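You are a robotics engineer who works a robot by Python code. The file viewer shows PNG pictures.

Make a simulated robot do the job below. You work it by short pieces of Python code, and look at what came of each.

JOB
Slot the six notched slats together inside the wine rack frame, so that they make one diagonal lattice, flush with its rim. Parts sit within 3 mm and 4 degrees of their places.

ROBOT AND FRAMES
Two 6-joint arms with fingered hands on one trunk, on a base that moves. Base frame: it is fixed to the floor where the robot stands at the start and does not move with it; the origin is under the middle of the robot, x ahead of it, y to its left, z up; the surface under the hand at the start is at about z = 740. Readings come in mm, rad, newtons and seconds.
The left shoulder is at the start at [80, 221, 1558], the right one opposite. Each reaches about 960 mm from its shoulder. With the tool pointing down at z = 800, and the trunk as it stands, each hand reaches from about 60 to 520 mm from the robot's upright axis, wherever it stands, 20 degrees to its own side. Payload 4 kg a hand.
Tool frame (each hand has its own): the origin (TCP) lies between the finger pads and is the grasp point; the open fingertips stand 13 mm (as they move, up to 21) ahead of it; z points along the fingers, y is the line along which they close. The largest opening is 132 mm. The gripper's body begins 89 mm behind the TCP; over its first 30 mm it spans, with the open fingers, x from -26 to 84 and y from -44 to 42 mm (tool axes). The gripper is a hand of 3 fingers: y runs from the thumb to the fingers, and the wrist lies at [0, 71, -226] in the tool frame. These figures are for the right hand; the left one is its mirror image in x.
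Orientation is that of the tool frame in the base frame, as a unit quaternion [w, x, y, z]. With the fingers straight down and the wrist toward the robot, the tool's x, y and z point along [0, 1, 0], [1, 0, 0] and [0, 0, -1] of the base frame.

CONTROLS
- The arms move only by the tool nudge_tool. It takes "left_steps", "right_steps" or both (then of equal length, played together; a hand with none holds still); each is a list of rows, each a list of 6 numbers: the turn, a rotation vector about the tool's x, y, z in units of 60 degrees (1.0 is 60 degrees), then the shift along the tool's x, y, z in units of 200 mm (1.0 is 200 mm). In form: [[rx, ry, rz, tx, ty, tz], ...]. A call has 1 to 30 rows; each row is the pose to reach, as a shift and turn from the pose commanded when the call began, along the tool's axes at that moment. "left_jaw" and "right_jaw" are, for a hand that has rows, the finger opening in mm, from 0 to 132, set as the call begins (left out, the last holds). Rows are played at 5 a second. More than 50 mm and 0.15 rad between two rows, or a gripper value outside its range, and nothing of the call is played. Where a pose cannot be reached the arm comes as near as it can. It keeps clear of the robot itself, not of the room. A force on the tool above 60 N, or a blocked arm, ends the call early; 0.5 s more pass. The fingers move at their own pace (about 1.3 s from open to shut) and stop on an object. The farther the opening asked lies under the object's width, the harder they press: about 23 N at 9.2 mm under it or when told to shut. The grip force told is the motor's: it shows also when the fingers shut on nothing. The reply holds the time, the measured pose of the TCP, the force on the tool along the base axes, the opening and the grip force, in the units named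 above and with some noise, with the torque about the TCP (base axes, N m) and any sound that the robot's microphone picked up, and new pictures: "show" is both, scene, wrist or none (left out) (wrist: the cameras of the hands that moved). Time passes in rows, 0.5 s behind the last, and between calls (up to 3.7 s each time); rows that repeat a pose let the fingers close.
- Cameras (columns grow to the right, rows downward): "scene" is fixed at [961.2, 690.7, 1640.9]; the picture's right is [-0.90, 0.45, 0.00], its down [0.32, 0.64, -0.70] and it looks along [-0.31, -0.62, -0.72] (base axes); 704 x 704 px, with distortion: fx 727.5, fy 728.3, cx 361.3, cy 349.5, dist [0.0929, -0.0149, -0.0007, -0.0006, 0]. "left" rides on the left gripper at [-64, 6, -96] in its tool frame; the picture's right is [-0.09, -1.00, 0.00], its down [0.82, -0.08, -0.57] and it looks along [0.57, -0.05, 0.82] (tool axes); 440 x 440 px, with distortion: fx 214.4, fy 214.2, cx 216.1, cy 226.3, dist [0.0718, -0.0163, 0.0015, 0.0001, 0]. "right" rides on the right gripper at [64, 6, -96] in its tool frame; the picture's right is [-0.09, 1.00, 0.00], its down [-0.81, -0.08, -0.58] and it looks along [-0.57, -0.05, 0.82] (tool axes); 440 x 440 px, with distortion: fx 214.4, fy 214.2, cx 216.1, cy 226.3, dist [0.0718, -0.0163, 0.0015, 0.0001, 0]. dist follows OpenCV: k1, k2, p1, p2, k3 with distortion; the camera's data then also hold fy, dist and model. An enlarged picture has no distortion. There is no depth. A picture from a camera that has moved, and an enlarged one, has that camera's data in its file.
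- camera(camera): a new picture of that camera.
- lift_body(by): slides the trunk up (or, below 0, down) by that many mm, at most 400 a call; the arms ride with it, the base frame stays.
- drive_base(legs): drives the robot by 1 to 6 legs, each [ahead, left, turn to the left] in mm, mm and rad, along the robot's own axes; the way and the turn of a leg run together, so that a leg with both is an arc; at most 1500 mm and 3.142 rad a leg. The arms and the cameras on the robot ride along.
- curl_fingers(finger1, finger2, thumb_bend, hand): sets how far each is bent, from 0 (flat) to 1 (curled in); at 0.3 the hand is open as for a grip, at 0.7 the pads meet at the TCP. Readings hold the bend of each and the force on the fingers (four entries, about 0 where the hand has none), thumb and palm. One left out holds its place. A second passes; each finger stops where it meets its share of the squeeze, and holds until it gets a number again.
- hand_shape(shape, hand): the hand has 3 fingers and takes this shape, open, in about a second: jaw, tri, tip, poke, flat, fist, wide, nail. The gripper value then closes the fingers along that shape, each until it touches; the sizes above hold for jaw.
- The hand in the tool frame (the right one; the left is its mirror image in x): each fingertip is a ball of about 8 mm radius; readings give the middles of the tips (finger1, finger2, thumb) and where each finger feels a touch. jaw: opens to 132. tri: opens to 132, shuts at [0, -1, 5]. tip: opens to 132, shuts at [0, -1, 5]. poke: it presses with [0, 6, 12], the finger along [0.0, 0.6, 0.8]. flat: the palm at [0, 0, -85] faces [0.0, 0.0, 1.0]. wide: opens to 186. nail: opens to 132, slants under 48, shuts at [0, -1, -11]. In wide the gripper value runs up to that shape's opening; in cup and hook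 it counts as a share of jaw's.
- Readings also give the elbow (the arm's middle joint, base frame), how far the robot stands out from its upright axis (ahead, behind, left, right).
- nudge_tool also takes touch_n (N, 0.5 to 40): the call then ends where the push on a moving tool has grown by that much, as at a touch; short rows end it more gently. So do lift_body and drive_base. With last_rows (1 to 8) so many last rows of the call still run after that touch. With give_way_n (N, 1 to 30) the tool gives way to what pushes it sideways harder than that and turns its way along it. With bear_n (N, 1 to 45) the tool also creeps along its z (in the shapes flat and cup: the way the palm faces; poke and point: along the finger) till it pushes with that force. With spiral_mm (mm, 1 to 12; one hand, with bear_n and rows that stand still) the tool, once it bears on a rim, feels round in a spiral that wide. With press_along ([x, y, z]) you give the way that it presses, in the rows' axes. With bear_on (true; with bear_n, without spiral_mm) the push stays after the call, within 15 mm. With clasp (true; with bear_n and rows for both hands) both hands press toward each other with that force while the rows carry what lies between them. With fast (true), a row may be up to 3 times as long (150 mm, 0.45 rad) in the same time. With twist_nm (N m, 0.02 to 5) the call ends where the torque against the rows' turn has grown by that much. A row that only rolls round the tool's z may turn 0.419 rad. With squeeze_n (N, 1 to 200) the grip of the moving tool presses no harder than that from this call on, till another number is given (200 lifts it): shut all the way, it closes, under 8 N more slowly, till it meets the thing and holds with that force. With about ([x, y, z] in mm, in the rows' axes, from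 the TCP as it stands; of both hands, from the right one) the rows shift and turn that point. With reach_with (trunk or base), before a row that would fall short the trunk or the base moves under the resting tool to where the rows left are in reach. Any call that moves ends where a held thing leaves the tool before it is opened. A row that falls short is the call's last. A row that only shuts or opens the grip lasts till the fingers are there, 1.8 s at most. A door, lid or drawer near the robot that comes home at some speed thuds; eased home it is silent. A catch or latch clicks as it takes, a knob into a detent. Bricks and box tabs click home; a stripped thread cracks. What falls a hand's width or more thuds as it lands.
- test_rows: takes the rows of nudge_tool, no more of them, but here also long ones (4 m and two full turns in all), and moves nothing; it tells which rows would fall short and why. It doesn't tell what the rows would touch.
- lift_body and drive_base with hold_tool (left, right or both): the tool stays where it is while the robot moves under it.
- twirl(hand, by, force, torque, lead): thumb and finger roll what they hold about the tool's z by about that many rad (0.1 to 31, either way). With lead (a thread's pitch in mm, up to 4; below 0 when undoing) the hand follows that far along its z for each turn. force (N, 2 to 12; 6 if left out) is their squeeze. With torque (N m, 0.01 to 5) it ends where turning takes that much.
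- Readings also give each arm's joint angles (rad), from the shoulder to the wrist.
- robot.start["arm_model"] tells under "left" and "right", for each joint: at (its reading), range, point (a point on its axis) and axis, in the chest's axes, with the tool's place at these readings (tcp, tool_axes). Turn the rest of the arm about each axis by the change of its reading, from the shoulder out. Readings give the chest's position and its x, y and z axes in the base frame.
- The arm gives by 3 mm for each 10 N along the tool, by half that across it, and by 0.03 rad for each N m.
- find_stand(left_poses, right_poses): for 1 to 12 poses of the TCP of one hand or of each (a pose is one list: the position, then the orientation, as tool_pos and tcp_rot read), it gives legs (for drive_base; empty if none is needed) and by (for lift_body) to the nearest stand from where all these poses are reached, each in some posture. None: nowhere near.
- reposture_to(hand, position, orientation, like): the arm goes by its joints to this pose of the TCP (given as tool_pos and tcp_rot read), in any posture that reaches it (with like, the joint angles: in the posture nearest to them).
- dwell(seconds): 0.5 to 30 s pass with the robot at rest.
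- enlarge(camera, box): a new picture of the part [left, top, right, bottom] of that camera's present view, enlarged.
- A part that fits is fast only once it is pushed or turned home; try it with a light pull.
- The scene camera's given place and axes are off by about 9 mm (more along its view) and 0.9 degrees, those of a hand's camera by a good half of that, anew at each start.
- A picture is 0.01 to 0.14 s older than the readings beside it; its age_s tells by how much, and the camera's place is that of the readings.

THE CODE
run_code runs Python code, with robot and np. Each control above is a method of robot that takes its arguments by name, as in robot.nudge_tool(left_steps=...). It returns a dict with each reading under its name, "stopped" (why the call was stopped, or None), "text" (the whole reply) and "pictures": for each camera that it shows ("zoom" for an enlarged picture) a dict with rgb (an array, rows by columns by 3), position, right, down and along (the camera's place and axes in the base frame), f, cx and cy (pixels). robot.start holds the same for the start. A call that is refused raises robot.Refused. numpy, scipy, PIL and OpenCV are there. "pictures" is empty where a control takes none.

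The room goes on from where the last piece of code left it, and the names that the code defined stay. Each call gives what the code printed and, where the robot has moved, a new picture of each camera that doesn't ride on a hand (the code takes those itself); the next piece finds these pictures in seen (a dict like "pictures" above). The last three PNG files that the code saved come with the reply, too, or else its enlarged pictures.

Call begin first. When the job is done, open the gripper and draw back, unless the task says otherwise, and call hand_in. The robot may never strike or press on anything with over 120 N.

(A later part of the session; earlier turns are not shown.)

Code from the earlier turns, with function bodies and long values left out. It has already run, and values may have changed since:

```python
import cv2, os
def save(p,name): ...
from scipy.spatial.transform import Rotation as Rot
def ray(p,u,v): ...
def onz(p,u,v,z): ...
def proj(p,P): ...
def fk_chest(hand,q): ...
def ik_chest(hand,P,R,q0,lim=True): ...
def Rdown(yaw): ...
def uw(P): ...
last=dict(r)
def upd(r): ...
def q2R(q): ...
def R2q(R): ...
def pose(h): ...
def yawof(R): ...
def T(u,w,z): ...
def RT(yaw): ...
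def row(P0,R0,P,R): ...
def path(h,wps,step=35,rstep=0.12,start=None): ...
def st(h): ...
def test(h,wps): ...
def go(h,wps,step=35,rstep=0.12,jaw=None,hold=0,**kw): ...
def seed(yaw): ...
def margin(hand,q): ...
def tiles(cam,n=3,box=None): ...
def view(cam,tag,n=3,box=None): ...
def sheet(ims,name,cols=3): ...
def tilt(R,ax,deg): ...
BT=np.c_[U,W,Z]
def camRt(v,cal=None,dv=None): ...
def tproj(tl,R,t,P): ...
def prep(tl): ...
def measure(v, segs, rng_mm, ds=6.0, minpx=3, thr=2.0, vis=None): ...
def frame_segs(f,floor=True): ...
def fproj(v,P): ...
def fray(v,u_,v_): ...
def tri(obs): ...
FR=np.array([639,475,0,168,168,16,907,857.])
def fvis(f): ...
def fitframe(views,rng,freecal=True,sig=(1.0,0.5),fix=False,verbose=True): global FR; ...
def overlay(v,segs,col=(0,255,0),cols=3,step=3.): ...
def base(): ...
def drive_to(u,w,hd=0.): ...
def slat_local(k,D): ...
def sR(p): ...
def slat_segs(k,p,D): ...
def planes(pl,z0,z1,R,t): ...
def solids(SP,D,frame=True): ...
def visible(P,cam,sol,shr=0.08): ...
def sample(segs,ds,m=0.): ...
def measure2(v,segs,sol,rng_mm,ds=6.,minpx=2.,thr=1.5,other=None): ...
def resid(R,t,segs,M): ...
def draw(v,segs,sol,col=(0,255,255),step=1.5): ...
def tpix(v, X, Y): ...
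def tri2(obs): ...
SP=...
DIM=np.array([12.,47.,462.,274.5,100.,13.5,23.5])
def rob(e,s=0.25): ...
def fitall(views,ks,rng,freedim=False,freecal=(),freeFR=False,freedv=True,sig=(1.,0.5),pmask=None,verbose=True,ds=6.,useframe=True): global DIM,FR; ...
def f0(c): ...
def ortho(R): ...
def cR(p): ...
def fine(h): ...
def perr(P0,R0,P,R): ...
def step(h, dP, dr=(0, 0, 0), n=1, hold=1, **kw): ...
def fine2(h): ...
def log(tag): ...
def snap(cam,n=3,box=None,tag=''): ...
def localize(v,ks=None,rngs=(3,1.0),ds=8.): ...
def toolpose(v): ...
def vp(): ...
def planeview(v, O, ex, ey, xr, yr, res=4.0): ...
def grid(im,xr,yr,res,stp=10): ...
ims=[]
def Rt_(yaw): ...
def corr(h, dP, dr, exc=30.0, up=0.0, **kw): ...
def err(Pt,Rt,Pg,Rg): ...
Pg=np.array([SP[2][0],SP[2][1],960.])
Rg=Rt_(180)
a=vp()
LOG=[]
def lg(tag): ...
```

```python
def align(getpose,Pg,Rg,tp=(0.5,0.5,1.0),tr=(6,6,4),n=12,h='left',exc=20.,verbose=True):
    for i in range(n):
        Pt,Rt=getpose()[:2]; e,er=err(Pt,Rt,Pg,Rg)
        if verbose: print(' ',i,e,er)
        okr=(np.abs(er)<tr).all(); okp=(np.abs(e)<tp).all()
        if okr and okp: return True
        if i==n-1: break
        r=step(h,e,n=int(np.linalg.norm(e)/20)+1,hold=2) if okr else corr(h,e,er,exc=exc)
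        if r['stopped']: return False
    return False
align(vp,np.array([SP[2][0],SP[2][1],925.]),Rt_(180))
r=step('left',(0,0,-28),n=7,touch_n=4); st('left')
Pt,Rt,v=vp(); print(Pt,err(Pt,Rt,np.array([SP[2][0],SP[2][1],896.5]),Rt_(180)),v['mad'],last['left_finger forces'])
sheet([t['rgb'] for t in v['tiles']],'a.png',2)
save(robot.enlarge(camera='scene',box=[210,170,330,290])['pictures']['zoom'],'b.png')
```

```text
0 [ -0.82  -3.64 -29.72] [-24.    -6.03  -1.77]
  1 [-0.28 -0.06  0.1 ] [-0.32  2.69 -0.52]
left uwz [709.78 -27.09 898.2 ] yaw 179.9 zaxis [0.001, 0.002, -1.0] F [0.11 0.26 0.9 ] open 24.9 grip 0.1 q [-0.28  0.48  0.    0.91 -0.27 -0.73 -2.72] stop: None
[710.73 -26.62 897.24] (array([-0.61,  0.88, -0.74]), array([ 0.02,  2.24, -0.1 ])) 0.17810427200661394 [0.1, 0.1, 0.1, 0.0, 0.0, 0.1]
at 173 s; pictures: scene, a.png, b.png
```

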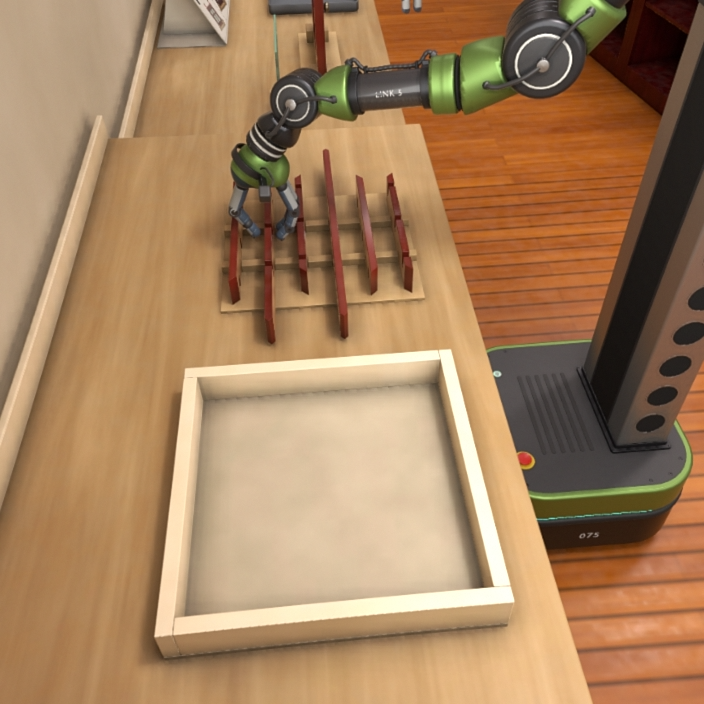

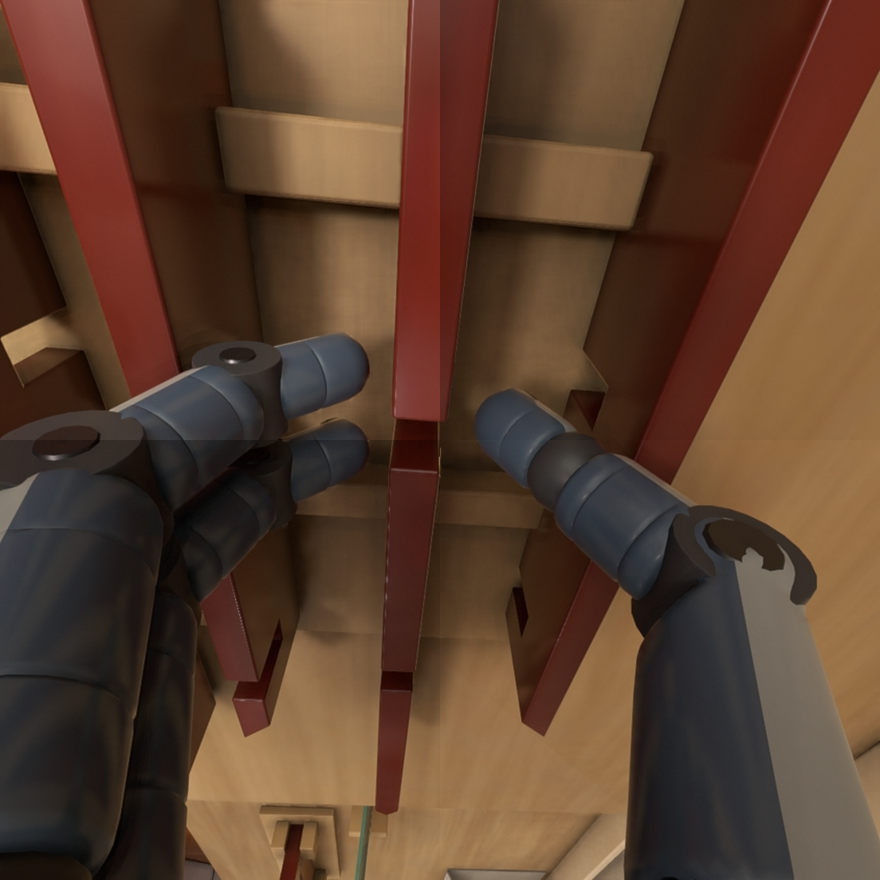

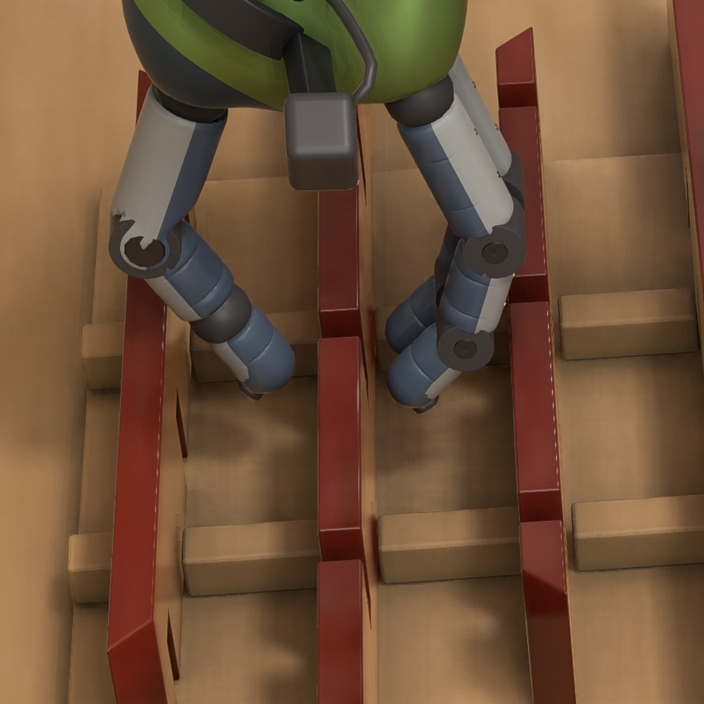

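```python
step('left',(-1.8,0.9,-0.7),hold=2)
r=step('left',(0,0,0),hold=8,left_jaw=0,squeeze_n=15); print(r['text'])
v=snap('left',2); localize(v,ks=[1,3,4,5,6]); Pt,Rt=toolpose(v); print(Pt)
sv=snap('scene',2,[205,135,435,365])
fitall([v,sv],[2],1.5,freedv=False,verbose=False,useframe=False); fitall([v,sv],[2],0.8,freedv=False,useframe=False)
sheet(draw(v,slat_segs(2,SP[2],DIM),solids(SP,DIM)),'a.png',2)
save(robot.enlarge(camera='scene',box=[210,170,330,290])['pictures']['zoom'],'b.png')
```

```text
clock: 176.7
left_tool_pos: [649.6, -281.1, 896.1]
left_tcp_rot: [0.0, -0.565, 0.825, 0.0]
left_ft_force: [-1.5, 0.8, -0.6]
left_mean force: [-0.79, 0.46, -0.06]
left_torque: [0.02, 0.05, 0.03]
left_opening: 4.0
left_gripper_force: 10.2
left_shape: jaw
left_bend: [0.7, 0.7, 0.74]
left_finger forces: [4.3, 3.0, 0.2, 0.0, 19.2, 0.1]
left_fingertips: [[-11.8, 7.8, 4.0], [11.2, 8.8, 4.2], [-0.1, -4.8, 1.8]]
left_touch: [[-12.0, 1.8, 5.0], [12.0, 1.9, 3.9], [0.1, -7.9, -1.3]]
left_joint angles: [-0.286, 0.478, 0.0, 0.916, -0.272, -0.733, -2.717]
left_elbow: [322.2, -55.7, 1220.8]
right_tool_pos: [210.9, -639.7, 1081.9]
right_tcp_rot: [0.001, 0.097, 0.995, 0.001]
right_ft_force: [-0.7, -0.9, -0.4]
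right_mean force: [0.01, -0.23, 0.04]
right_torque: [-0.01, 0.0, 0.02]
right_opening: 131.9
right_gripper_force: 0.0
right_shape: jaw
right_bend: [0.3, 0.3, 0.3]
right_finger forces: [0.0, 0.0, 0.0, 0.1, 0.1, 0.0]
right_fingertips: [[12.9, 74.0, 5.3], [-12.3, 75.0, 5.7], [0.0, -75.1, 3.8]]
right_joint angles: [0.426, -0.073, 0.0, 2.206, -0.56, -1.669, -2.36]
right_elbow: [5.4, -345.2, 1157.3]
left joints allow a turn about the tool's z of: [0.175, -1.047]
trunk travel left (down, up): [-791.0, 49.0]
robot x, y, heading: [2.4, -103.4, -0.365]
stands out: [723.0, 290.0, 309.0, 509.0]
chest position: [6.2, -106.6, 1535.5]
chest axes: [[0.9328, -0.3604, -0.0022], [0.3604, 0.9328, 0.0006], [0.0018, -0.0014, 1.0]]
[708.74 -26.47 895.98]
2 [711.01 -26.29 905.52  90.24   0.22  -0.03]
 43 0 mad 0.29 0.00 dv [-0.42 -1.07  0.19 -0.17  0.   -0.76]
 93 0 mad 0.34 0.00 dv [0. 0. 0. 0. 0. 0.]
at 177 s; pictures: scene, a.png, b.png
```

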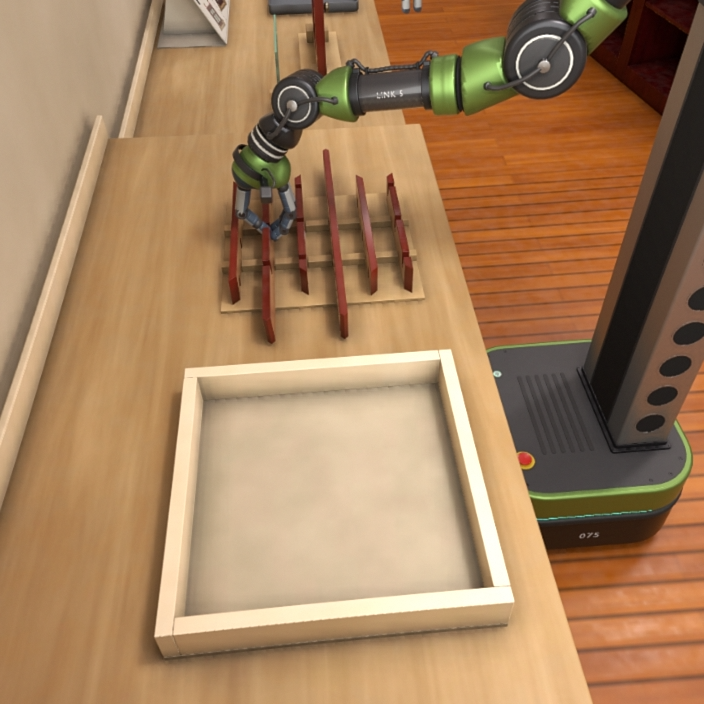

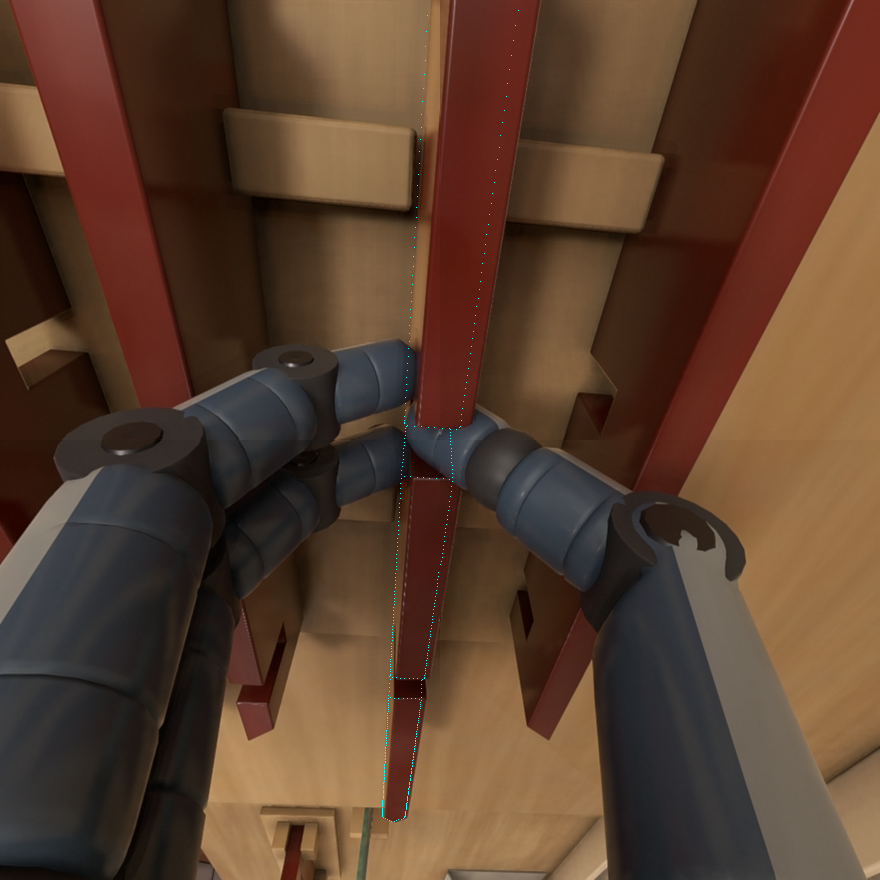

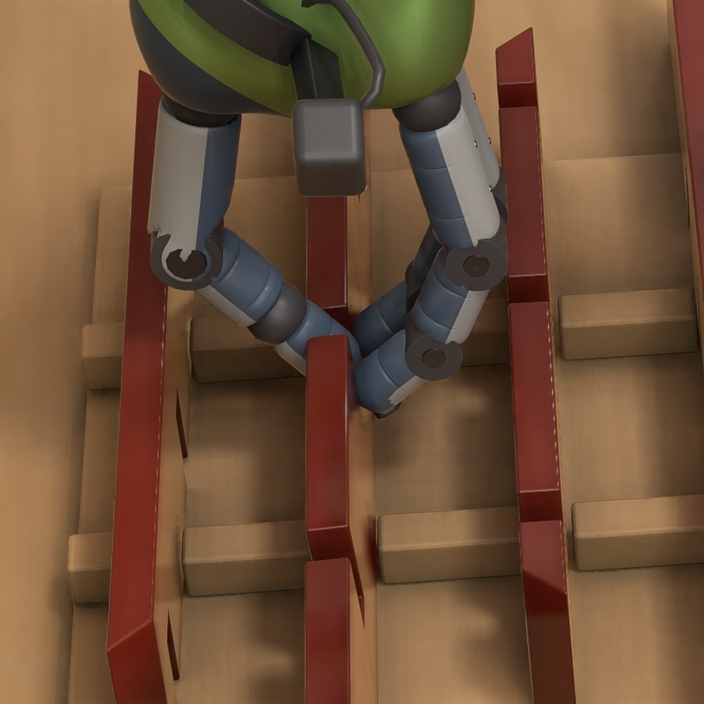

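```python
r=step('left',(0,0,0),hold=10,left_jaw=26); st('left'); print(last['left_finger forces'],last['left_fingertips'])
SP[2]=np.array([710.1,-25.75,905,89.95,0,0])
v=snap('left',2); localize(v,ks=[1,3,4,5,6]); Pt,Rt=toolpose(v); print(Pt)
sv=snap('scene',2,[205,135,435,365])
fitall([v,sv],[2],2.5,freedv=False,verbose=False,useframe=False); fitall([v,sv],[2],0.8,freedv=False,useframe=False)
sheet(draw(v,slat_segs(2,SP[2],DIM),solids(SP,DIM)),'a.png',2)
save(robot.enlarge(camera='scene',box=[210,170,330,290])['pictures']['zoom'],'b.png')
```

```text
left uwz [708.35 -27.   897.  ] yaw 180.1 zaxis [0.003, 0.001, -1.0] F [-0.79  0.66  0.2 ] open 26.9 grip 0.0 q [-0.29  0.48  0.    0.92 -0.27 -0.73 -2.72] stop: None
[0.1, 0.0, 0.0, 0.0, 0.0, 0.1] [[-12.1, 21.1, 5.5], [11.7, 20.8, 5.4], [0.1, -22.4, 4.0]]
[708.87 -26.26 896.93]
2 [709.56 -25.8  905.42  89.96  -0.02  -0.48]
 112 0 mad 0.15 0.00 dv [-0.33 -0.49 -0.14  0.17  0.54  0.15]
 208 0 mad 0.13 0.00 dv [0. 0. 0. 0. 0. 0.]
at 180 s; pictures: scene, a.png, b.png
```

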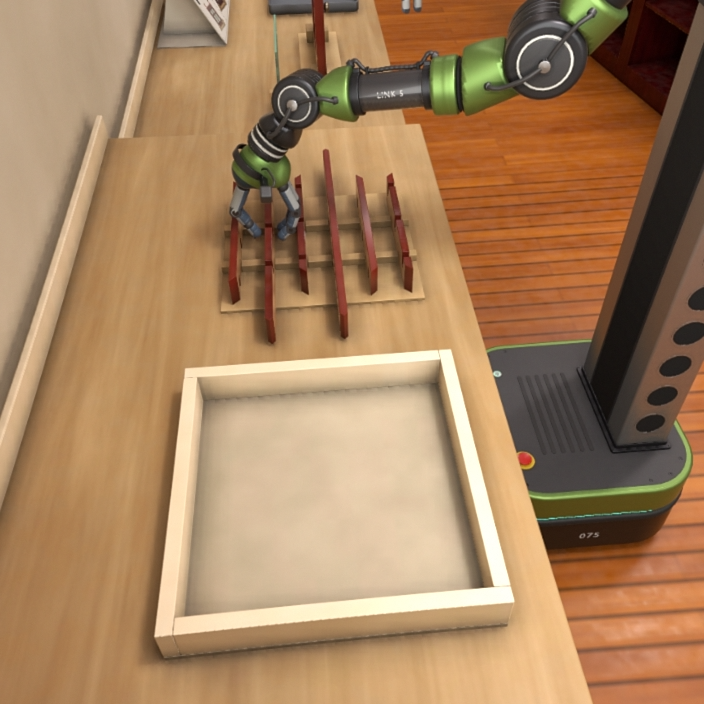

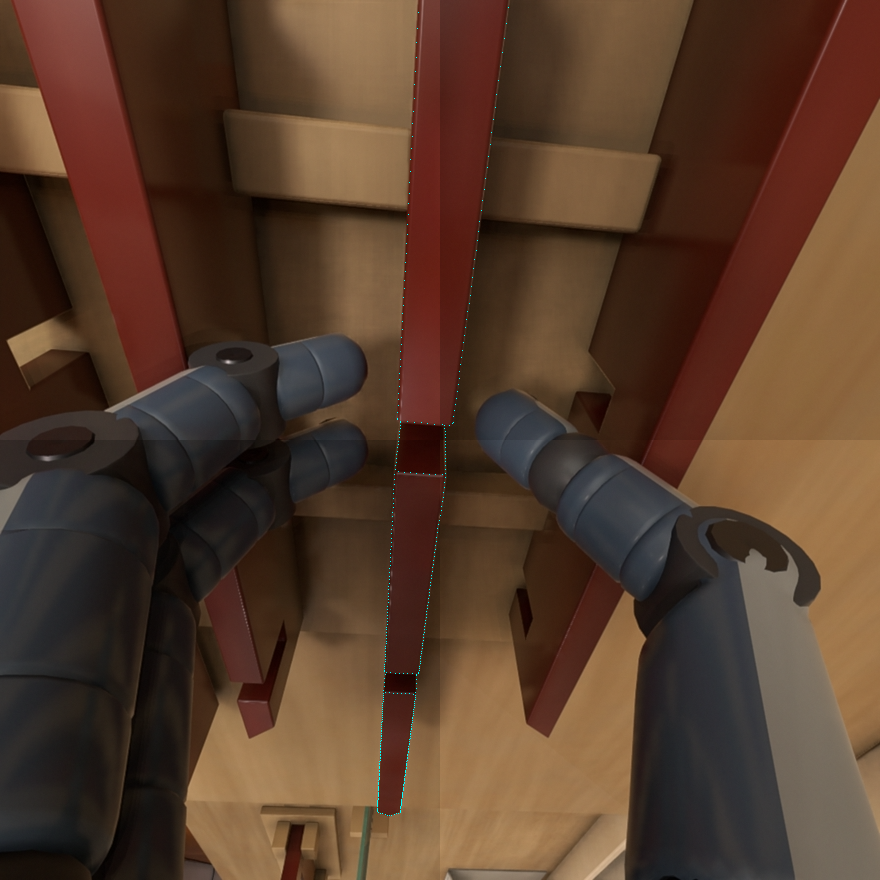

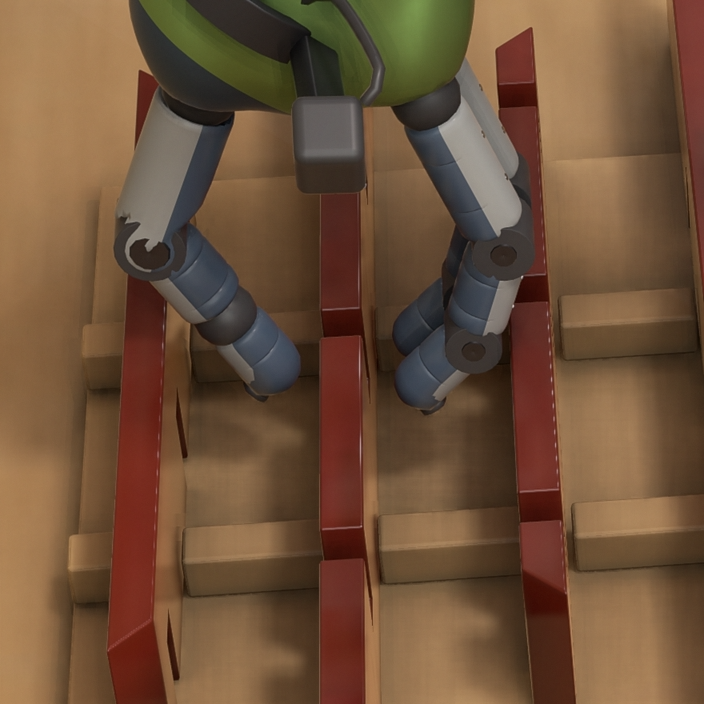

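```python
step('left',(0.7,24.3,-1),n=3,hold=2)
Pt,Rt,v=vp(); print(Pt)
r=step('left',(0,0,0),hold=9,left_jaw=0,squeeze_n=20)
def gs(): print('open',last['left_opening'],'grip',last['left_gripper_force'],last['left_finger forces'],last['left_fingertips'],last.get('left_touch'),'F',last.get('left_mean force'),last['left_torque'])
gs()
def look(k,sbox,rngs=(2.5,0.8),ns=2,n=2,verbose=True,extra=(),useframe=False):
    v=snap('left',n,tag='L'); localize(v,ks=[j for j in SP if j!=k]); sv=snap('scene',ns,sbox,tag='S')
    for rg in rngs: fitall([v,sv]+list(extra),[k],rg,freedv=False,verbose=verbose and rg==rngs[-1],useframe=useframe)
    Pt,Rt=toolpose(v); global INH
    INH=(Rt.T@(SP[k][:3]-Pt),Rt.T@sR(SP[k]))
    if verbose: print('tool',Pt,'in hand',INH[0],Rot.from_matrix(INH[1]).as_euler('ZYX',degrees=True))
    return v,sv
HB=[205,135,435,365]
v,sv=look(2,HB)
step('left',(0,0,6),n=3,hold=4); gs(); SP[2][2]+=6
v,sv=look(2,HB,rngs=(5,2,0.8))
sheet(draw(v,slat_segs(2,SP[2],DIM),solids(SP,DIM)),'a.png',2)
sheet(draw(sv,slat_segs(2,SP[2],DIM),solids(SP,DIM)),'b.png',2)
```

```text
[711.75   0.06 895.74]
open 10.2 grip 19.9 [9.7, 9.7, 0.0, 0.0, 18.7, 0.1] [[-11.7, 11.6, 5.6], [11.7, 11.7, 4.9], [0.2, -11.0, 3.3]] [[-12.2, 6.3, 4.6], [12.1, 6.1, 4.9], [0.2, -4.7, 2.8]] F [-0.43, 0.05, 0.03] [0.02, 0.05, 0.04]
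2 [710.61 -26.18 905.7   89.96  -0.22  -1.  ]
L 115 0 mad 0.13 0.00 dv [-0.3  -1.13 -0.68 -1.21  0.97  0.11]
S 181 0 mad 0.17 0.00 dv [0. 0. 0. 0. 0. 0.]
tool [711.46   0.25 895.38] in hand [ 26.44   0.85 -10.31] [-179.91    0.24  179.1 ]
open 10.1 grip 19.7 [9.8, 9.3, 0.0, 0.0, 18.5, 0.1] [[-11.7, 11.6, 5.6], [11.7, 11.7, 4.9], [0.2, -11.0, 3.3]] [[-11.4, 7.3, 4.8], [12.2, 6.6, 4.7], [0.4, -5.3, 2.8]] F [-0.48, 0.36, -1.65] [0.04, 0.02, 0.0]
2 [710.14 -28.5  910.86  89.96  -1.75  -1.22]
L 112 0 mad 0.13 0.00 dv [ 0.74 -0.45  1.13  0.02  2.78  0.27]
S 182 0 mad 0.11 0.00 dv [0. 0. 0. 0. 0. 0.]
tool [711.1   -1.71 901.37] in hand [26.78  0.96 -9.51] [-179.9     1.7   178.94]
at 186 s; pictures: scene, a.png, b.png
```

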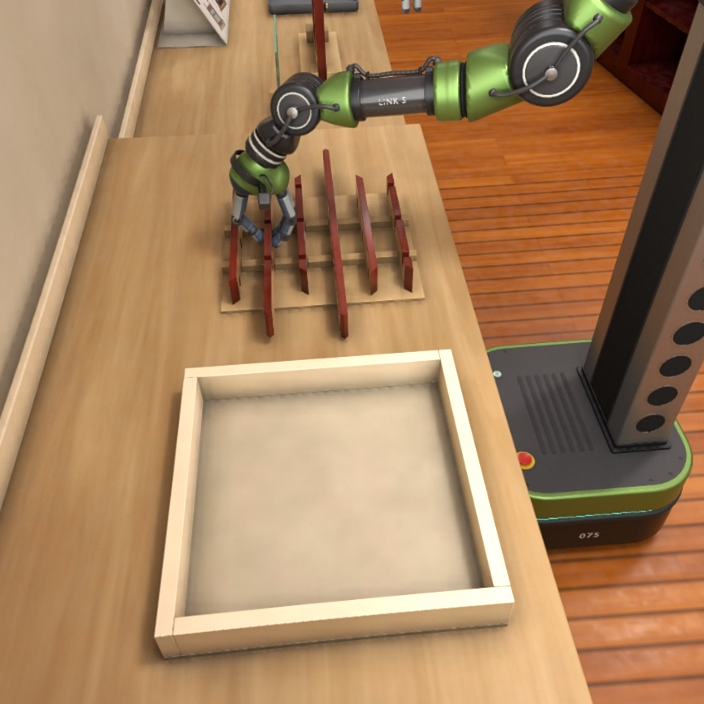

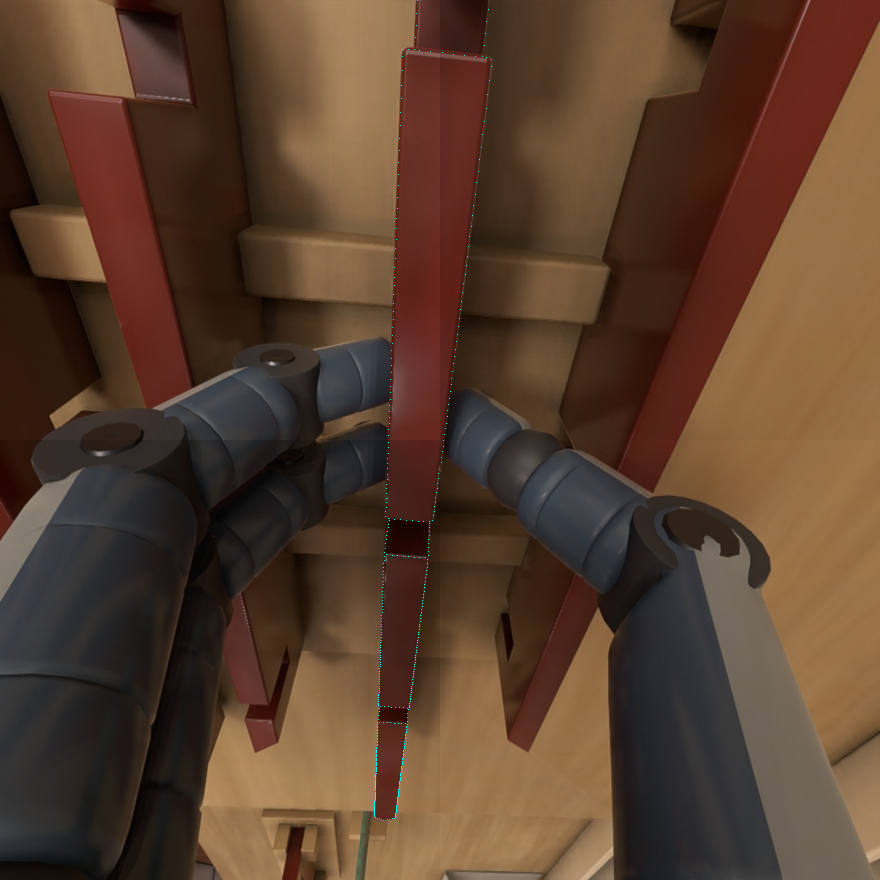

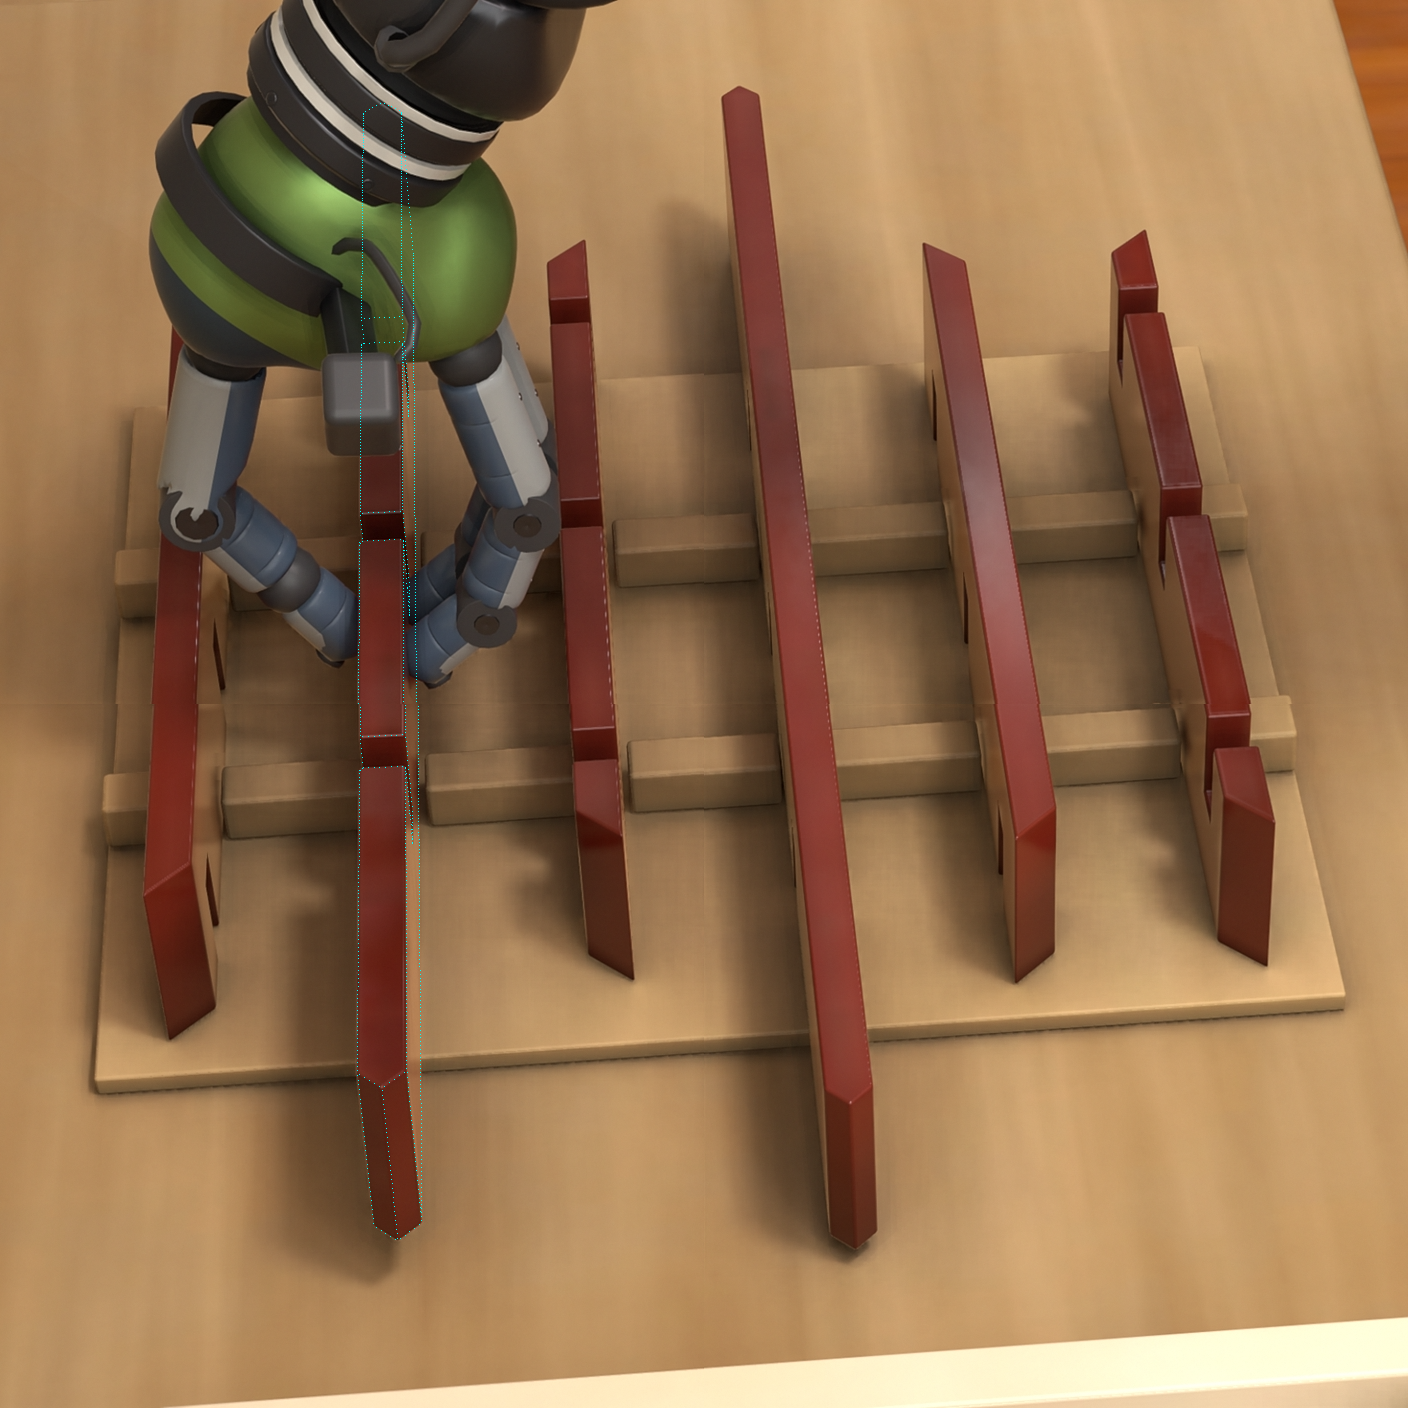

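```python
def readpose(h='left'):
    P,R=fine(h); return BT.T@P,BT.T@R
def predict(k):
    Pt,Rt=readpose(); R=Rt@INH[1]; SP[k]=np.r_[Pt+Rt@INH[0],Rot.from_matrix(R).as_euler('ZYX',degrees=True)]
step('left',(0,0,20),n=4,hold=0); step('left',(0,0,65),n=5,hold=3); gs(); st('left')
predict(2); HB2=[190,95,420,325]
v,sv=look(2,HB2,rngs=(5,2,0.8))
upd(robot.dwell(seconds=10))
v,sv=look(2,HB2,rngs=(2,0.8))
sheet(draw(v,slat_segs(2,SP[2],DIM),solids(SP,DIM)),'a.png',2)
```

```text
open 10.0 grip 20.3 [9.3, 9.1, 0.1, 0.0, 18.2, 0.0] [[-11.7, 11.6, 5.6], [11.7, 11.7, 4.9], [0.2, -11.0, 3.3]] [[-11.1, 6.5, 5.5], [12.1, 7.1, 5.0], [-0.1, -5.2, 3.0]] F [-0.01, 0.32, -1.26] [0.04, -0.01, -0.01]
left uwz [709.53  -0.79 985.7 ] yaw 180.1 zaxis [0.003, 0.001, -1.0] F [ 0.24  0.2  -1.7 ] open 10.0 grip 20.3 q [-0.24  0.41  0.    1.28 -0.18 -1.02 -2.86] stop: None
2 [708.76 -27.3  995.45  89.88  -1.75  -1.46]
L 114 0 mad 0.05 0.00 dv [-0.18 -0.93  0.9   0.84  0.67  0.96]
S 184 0 mad 0.06 0.00 dv [0. 0. 0. 0. 0. 0.]
tool [709.87  -0.53 986.15] in hand [26.76  1.08 -9.32] [-179.87    1.7   178.73]
2 [709.57 -27.3  995.3   89.81  -1.68  -0.57]
L 114 0 mad 0.05 0.00 dv [-0.26 -0.91  0.81  0.9   0.67  1.02]
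S 194 0 mad 0.06 0.00 dv [0. 0. 0. 0. 0. 0.]
tool [709.89  -0.53 986.12] in hand [26.76  0.3  -9.2 ] [-179.8     1.63  179.59]
at 199 s; pictures: scene, a.png
```

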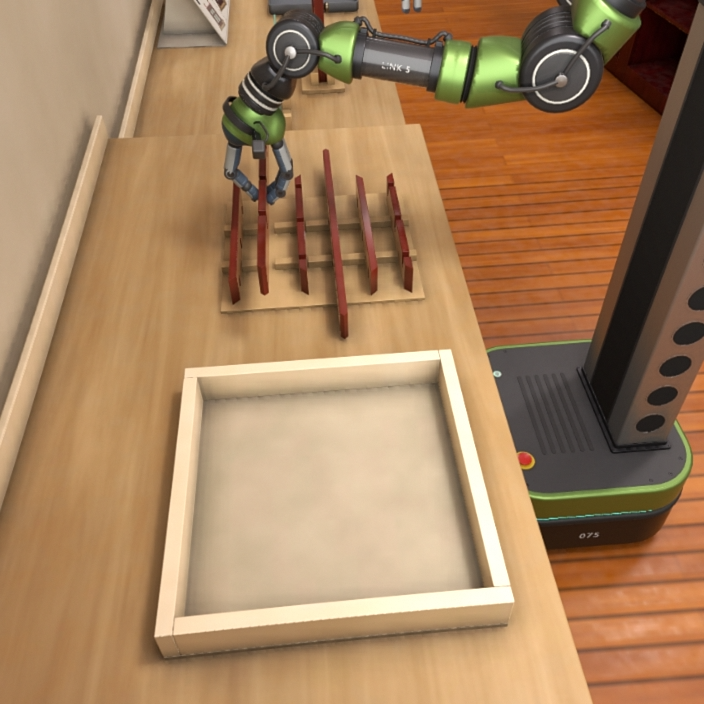

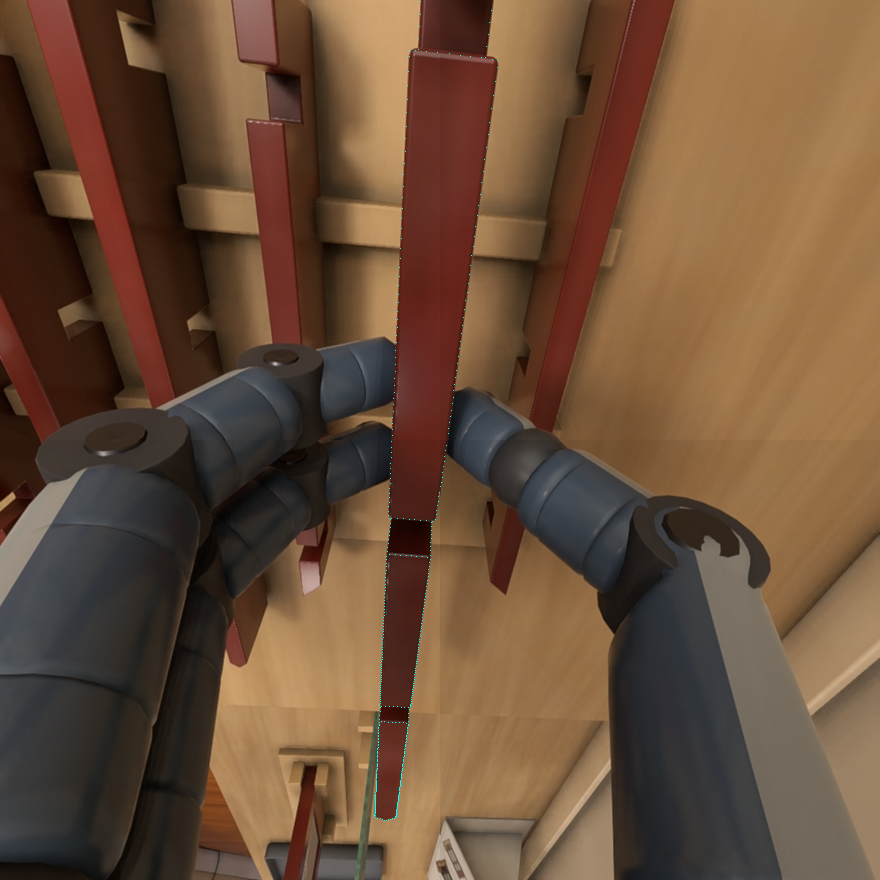

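```python
wps=[(T(690,0,1005),RT(180)),(T(640,80,1005),RT(-135))]
print(test('left',wps))
go('left',wps,step=15,rstep=0.06); st('left')
drive_to(40,252); st('left'); gs()
P,R=pose('left')
go('left',[(T(FR[0]-19,FR[1]+19,985),RT(-135))],step=12,hold=3); st('left')
predict(2); FB=[150,300,520,670]
v,sv=look(2,FB,rngs=(5,2,0.8),ns=3,n=3)
sheet(draw(v,np.vstack([slat_segs(2,SP[2],DIM),frame_segs(FR,False)]),solids(SP,DIM)),'a.png',3)
```

```text
every row is in reach
left fingertips at the last pose, as now bent (base frame): [[611.0, -151.0, 1001.0], [619.0, -173.0, 1001.0], [637.0, -152.0, 1003.0]]
left uwz [ 640.84   80.65 1006.6 ] yaw -134.9 zaxis [-0.004, -0.001, -1.0] F [-0.6  -0.12 -1.3 ] open 8.9 grip 20.2 q [-0.2   0.27  0.    1.55 -0.57 -1.42 -2.19] stop: None
base (array([ 44.72, 252.8 ]), np.float64(-0.004117533951204955)) None
left uwz [ 645.75  421.18 1006.1 ] yaw -135.5 zaxis [-0.004, 0.001, -1.0] F [ 0.43  0.81 -2.  ] open 8.9 grip 20.1 q [-0.2   0.27  0.    1.55 -0.57 -1.42 -2.19] stop: None
open 8.9 grip 20.1 [9.3, 9.0, 0.0, 0.0, 18.2, 0.0] [[-11.9, 10.7, 4.8], [11.7, 10.9, 5.0], [0.2, -11.4, 3.2]] [[-11.1, 6.2, 5.3], [12.4, 5.9, 5.0], [0.0, -5.3, 3.7]] F [-0.01, -0.04, -1.51] [0.02, 0.02, -0.02]
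left uwz [621.47 497.15 984.1 ] yaw -135.1 zaxis [0.004, -0.003, -1.0] F [-0.43 -0.27 -2.  ] open 8.9 grip 20.0 q [-0.05  0.17  0.    1.62 -0.52 -1.31 -2.29] stop: None
2 [640.13 478.01 993.22 134.85  -1.96  -0.48]
L 111 0 mad 0.09 0.00 dv [ 0.49  0.28 -0.66  0.1   0.01  0.13]
S 280 0 mad 0.06 0.00 dv [0. 0. 0. 0. 0. 0.]
tool [621.89 496.39 983.89] in hand [25.92  0.14 -9.25] [-179.74    2.14  179.55]
at 207 s; pictures: scene, a.png
```

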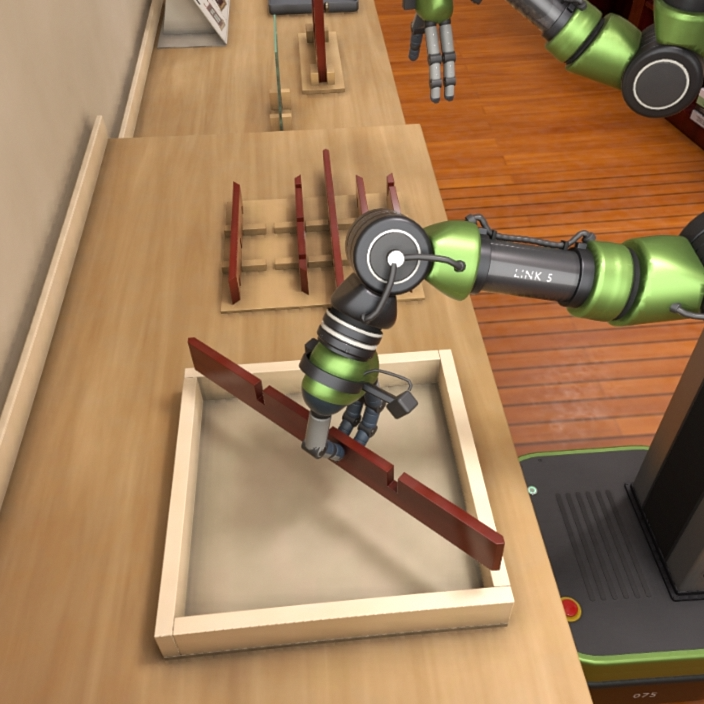

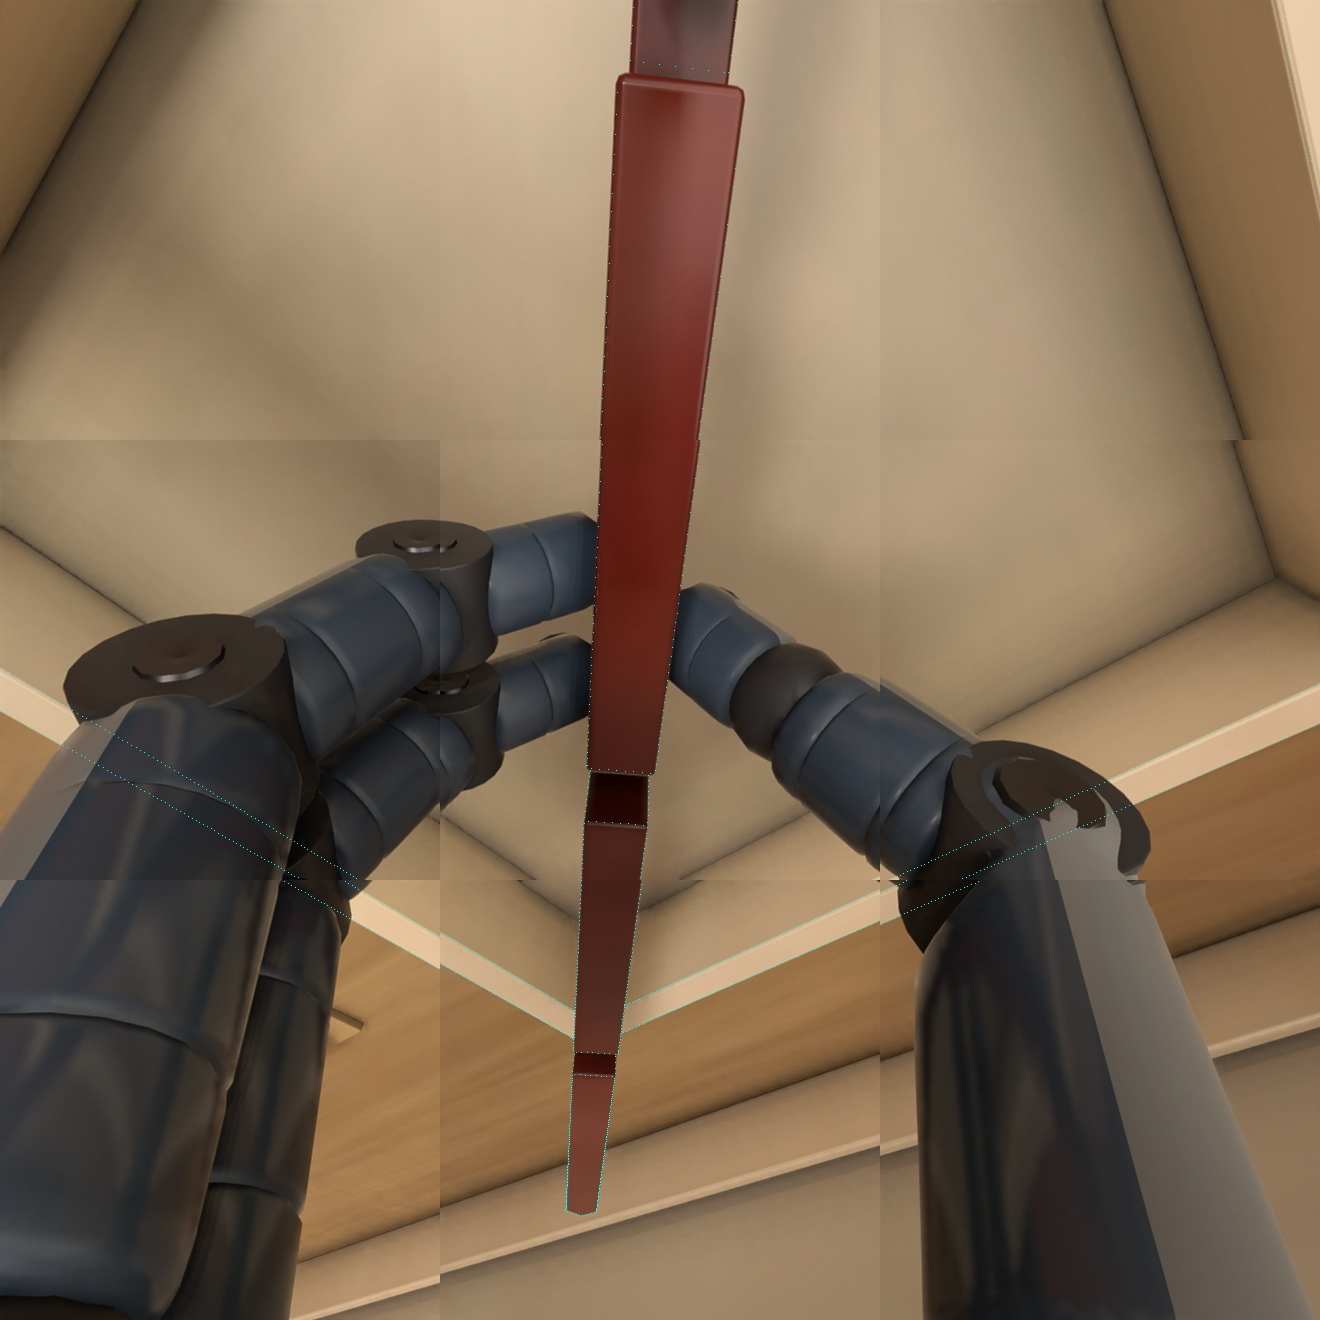

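```python
Rr=tilt(RT(160),'y',-20); Pr=T(540,140,1130)-Rr@np.array([64,6,-96.]); print(uw(Pr))
P,R=pose('right'); wps=[(T(480,0,1080),RT(135)),(Pr,Rr)]
tx=test('right',wps); print(tx)
if tx.startswith('every'):
    upd(robot.hand_shape(shape='wide',hand='right'))
    go('right',wps,hold=3); st('right')
    rv=snap('right',3,tag='R'); sheet([t['rgb'] for t in rv['tiles']],'a.png')
```

```text
[ 577.44  225.32 1061.68]
every row is in reach
right fingertips at the last pose, as now bent (base frame): [[558.0, 42.0, 1051.0], [573.0, 59.0, 1059.0], [677.0, -48.0, 1056.0]]
right uwz [ 576.61  223.48 1061.1 ] yaw 159.8 zaxis [0.118, 0.32, -0.94] F [-0.78 -0.2   0.5 ] open 186.2 grip 0.0 q [-0.39  0.06  0.    1.95 -0.25 -1.28 -2.3 ] stop: None
at 212 s; pictures: scene, a.png
```

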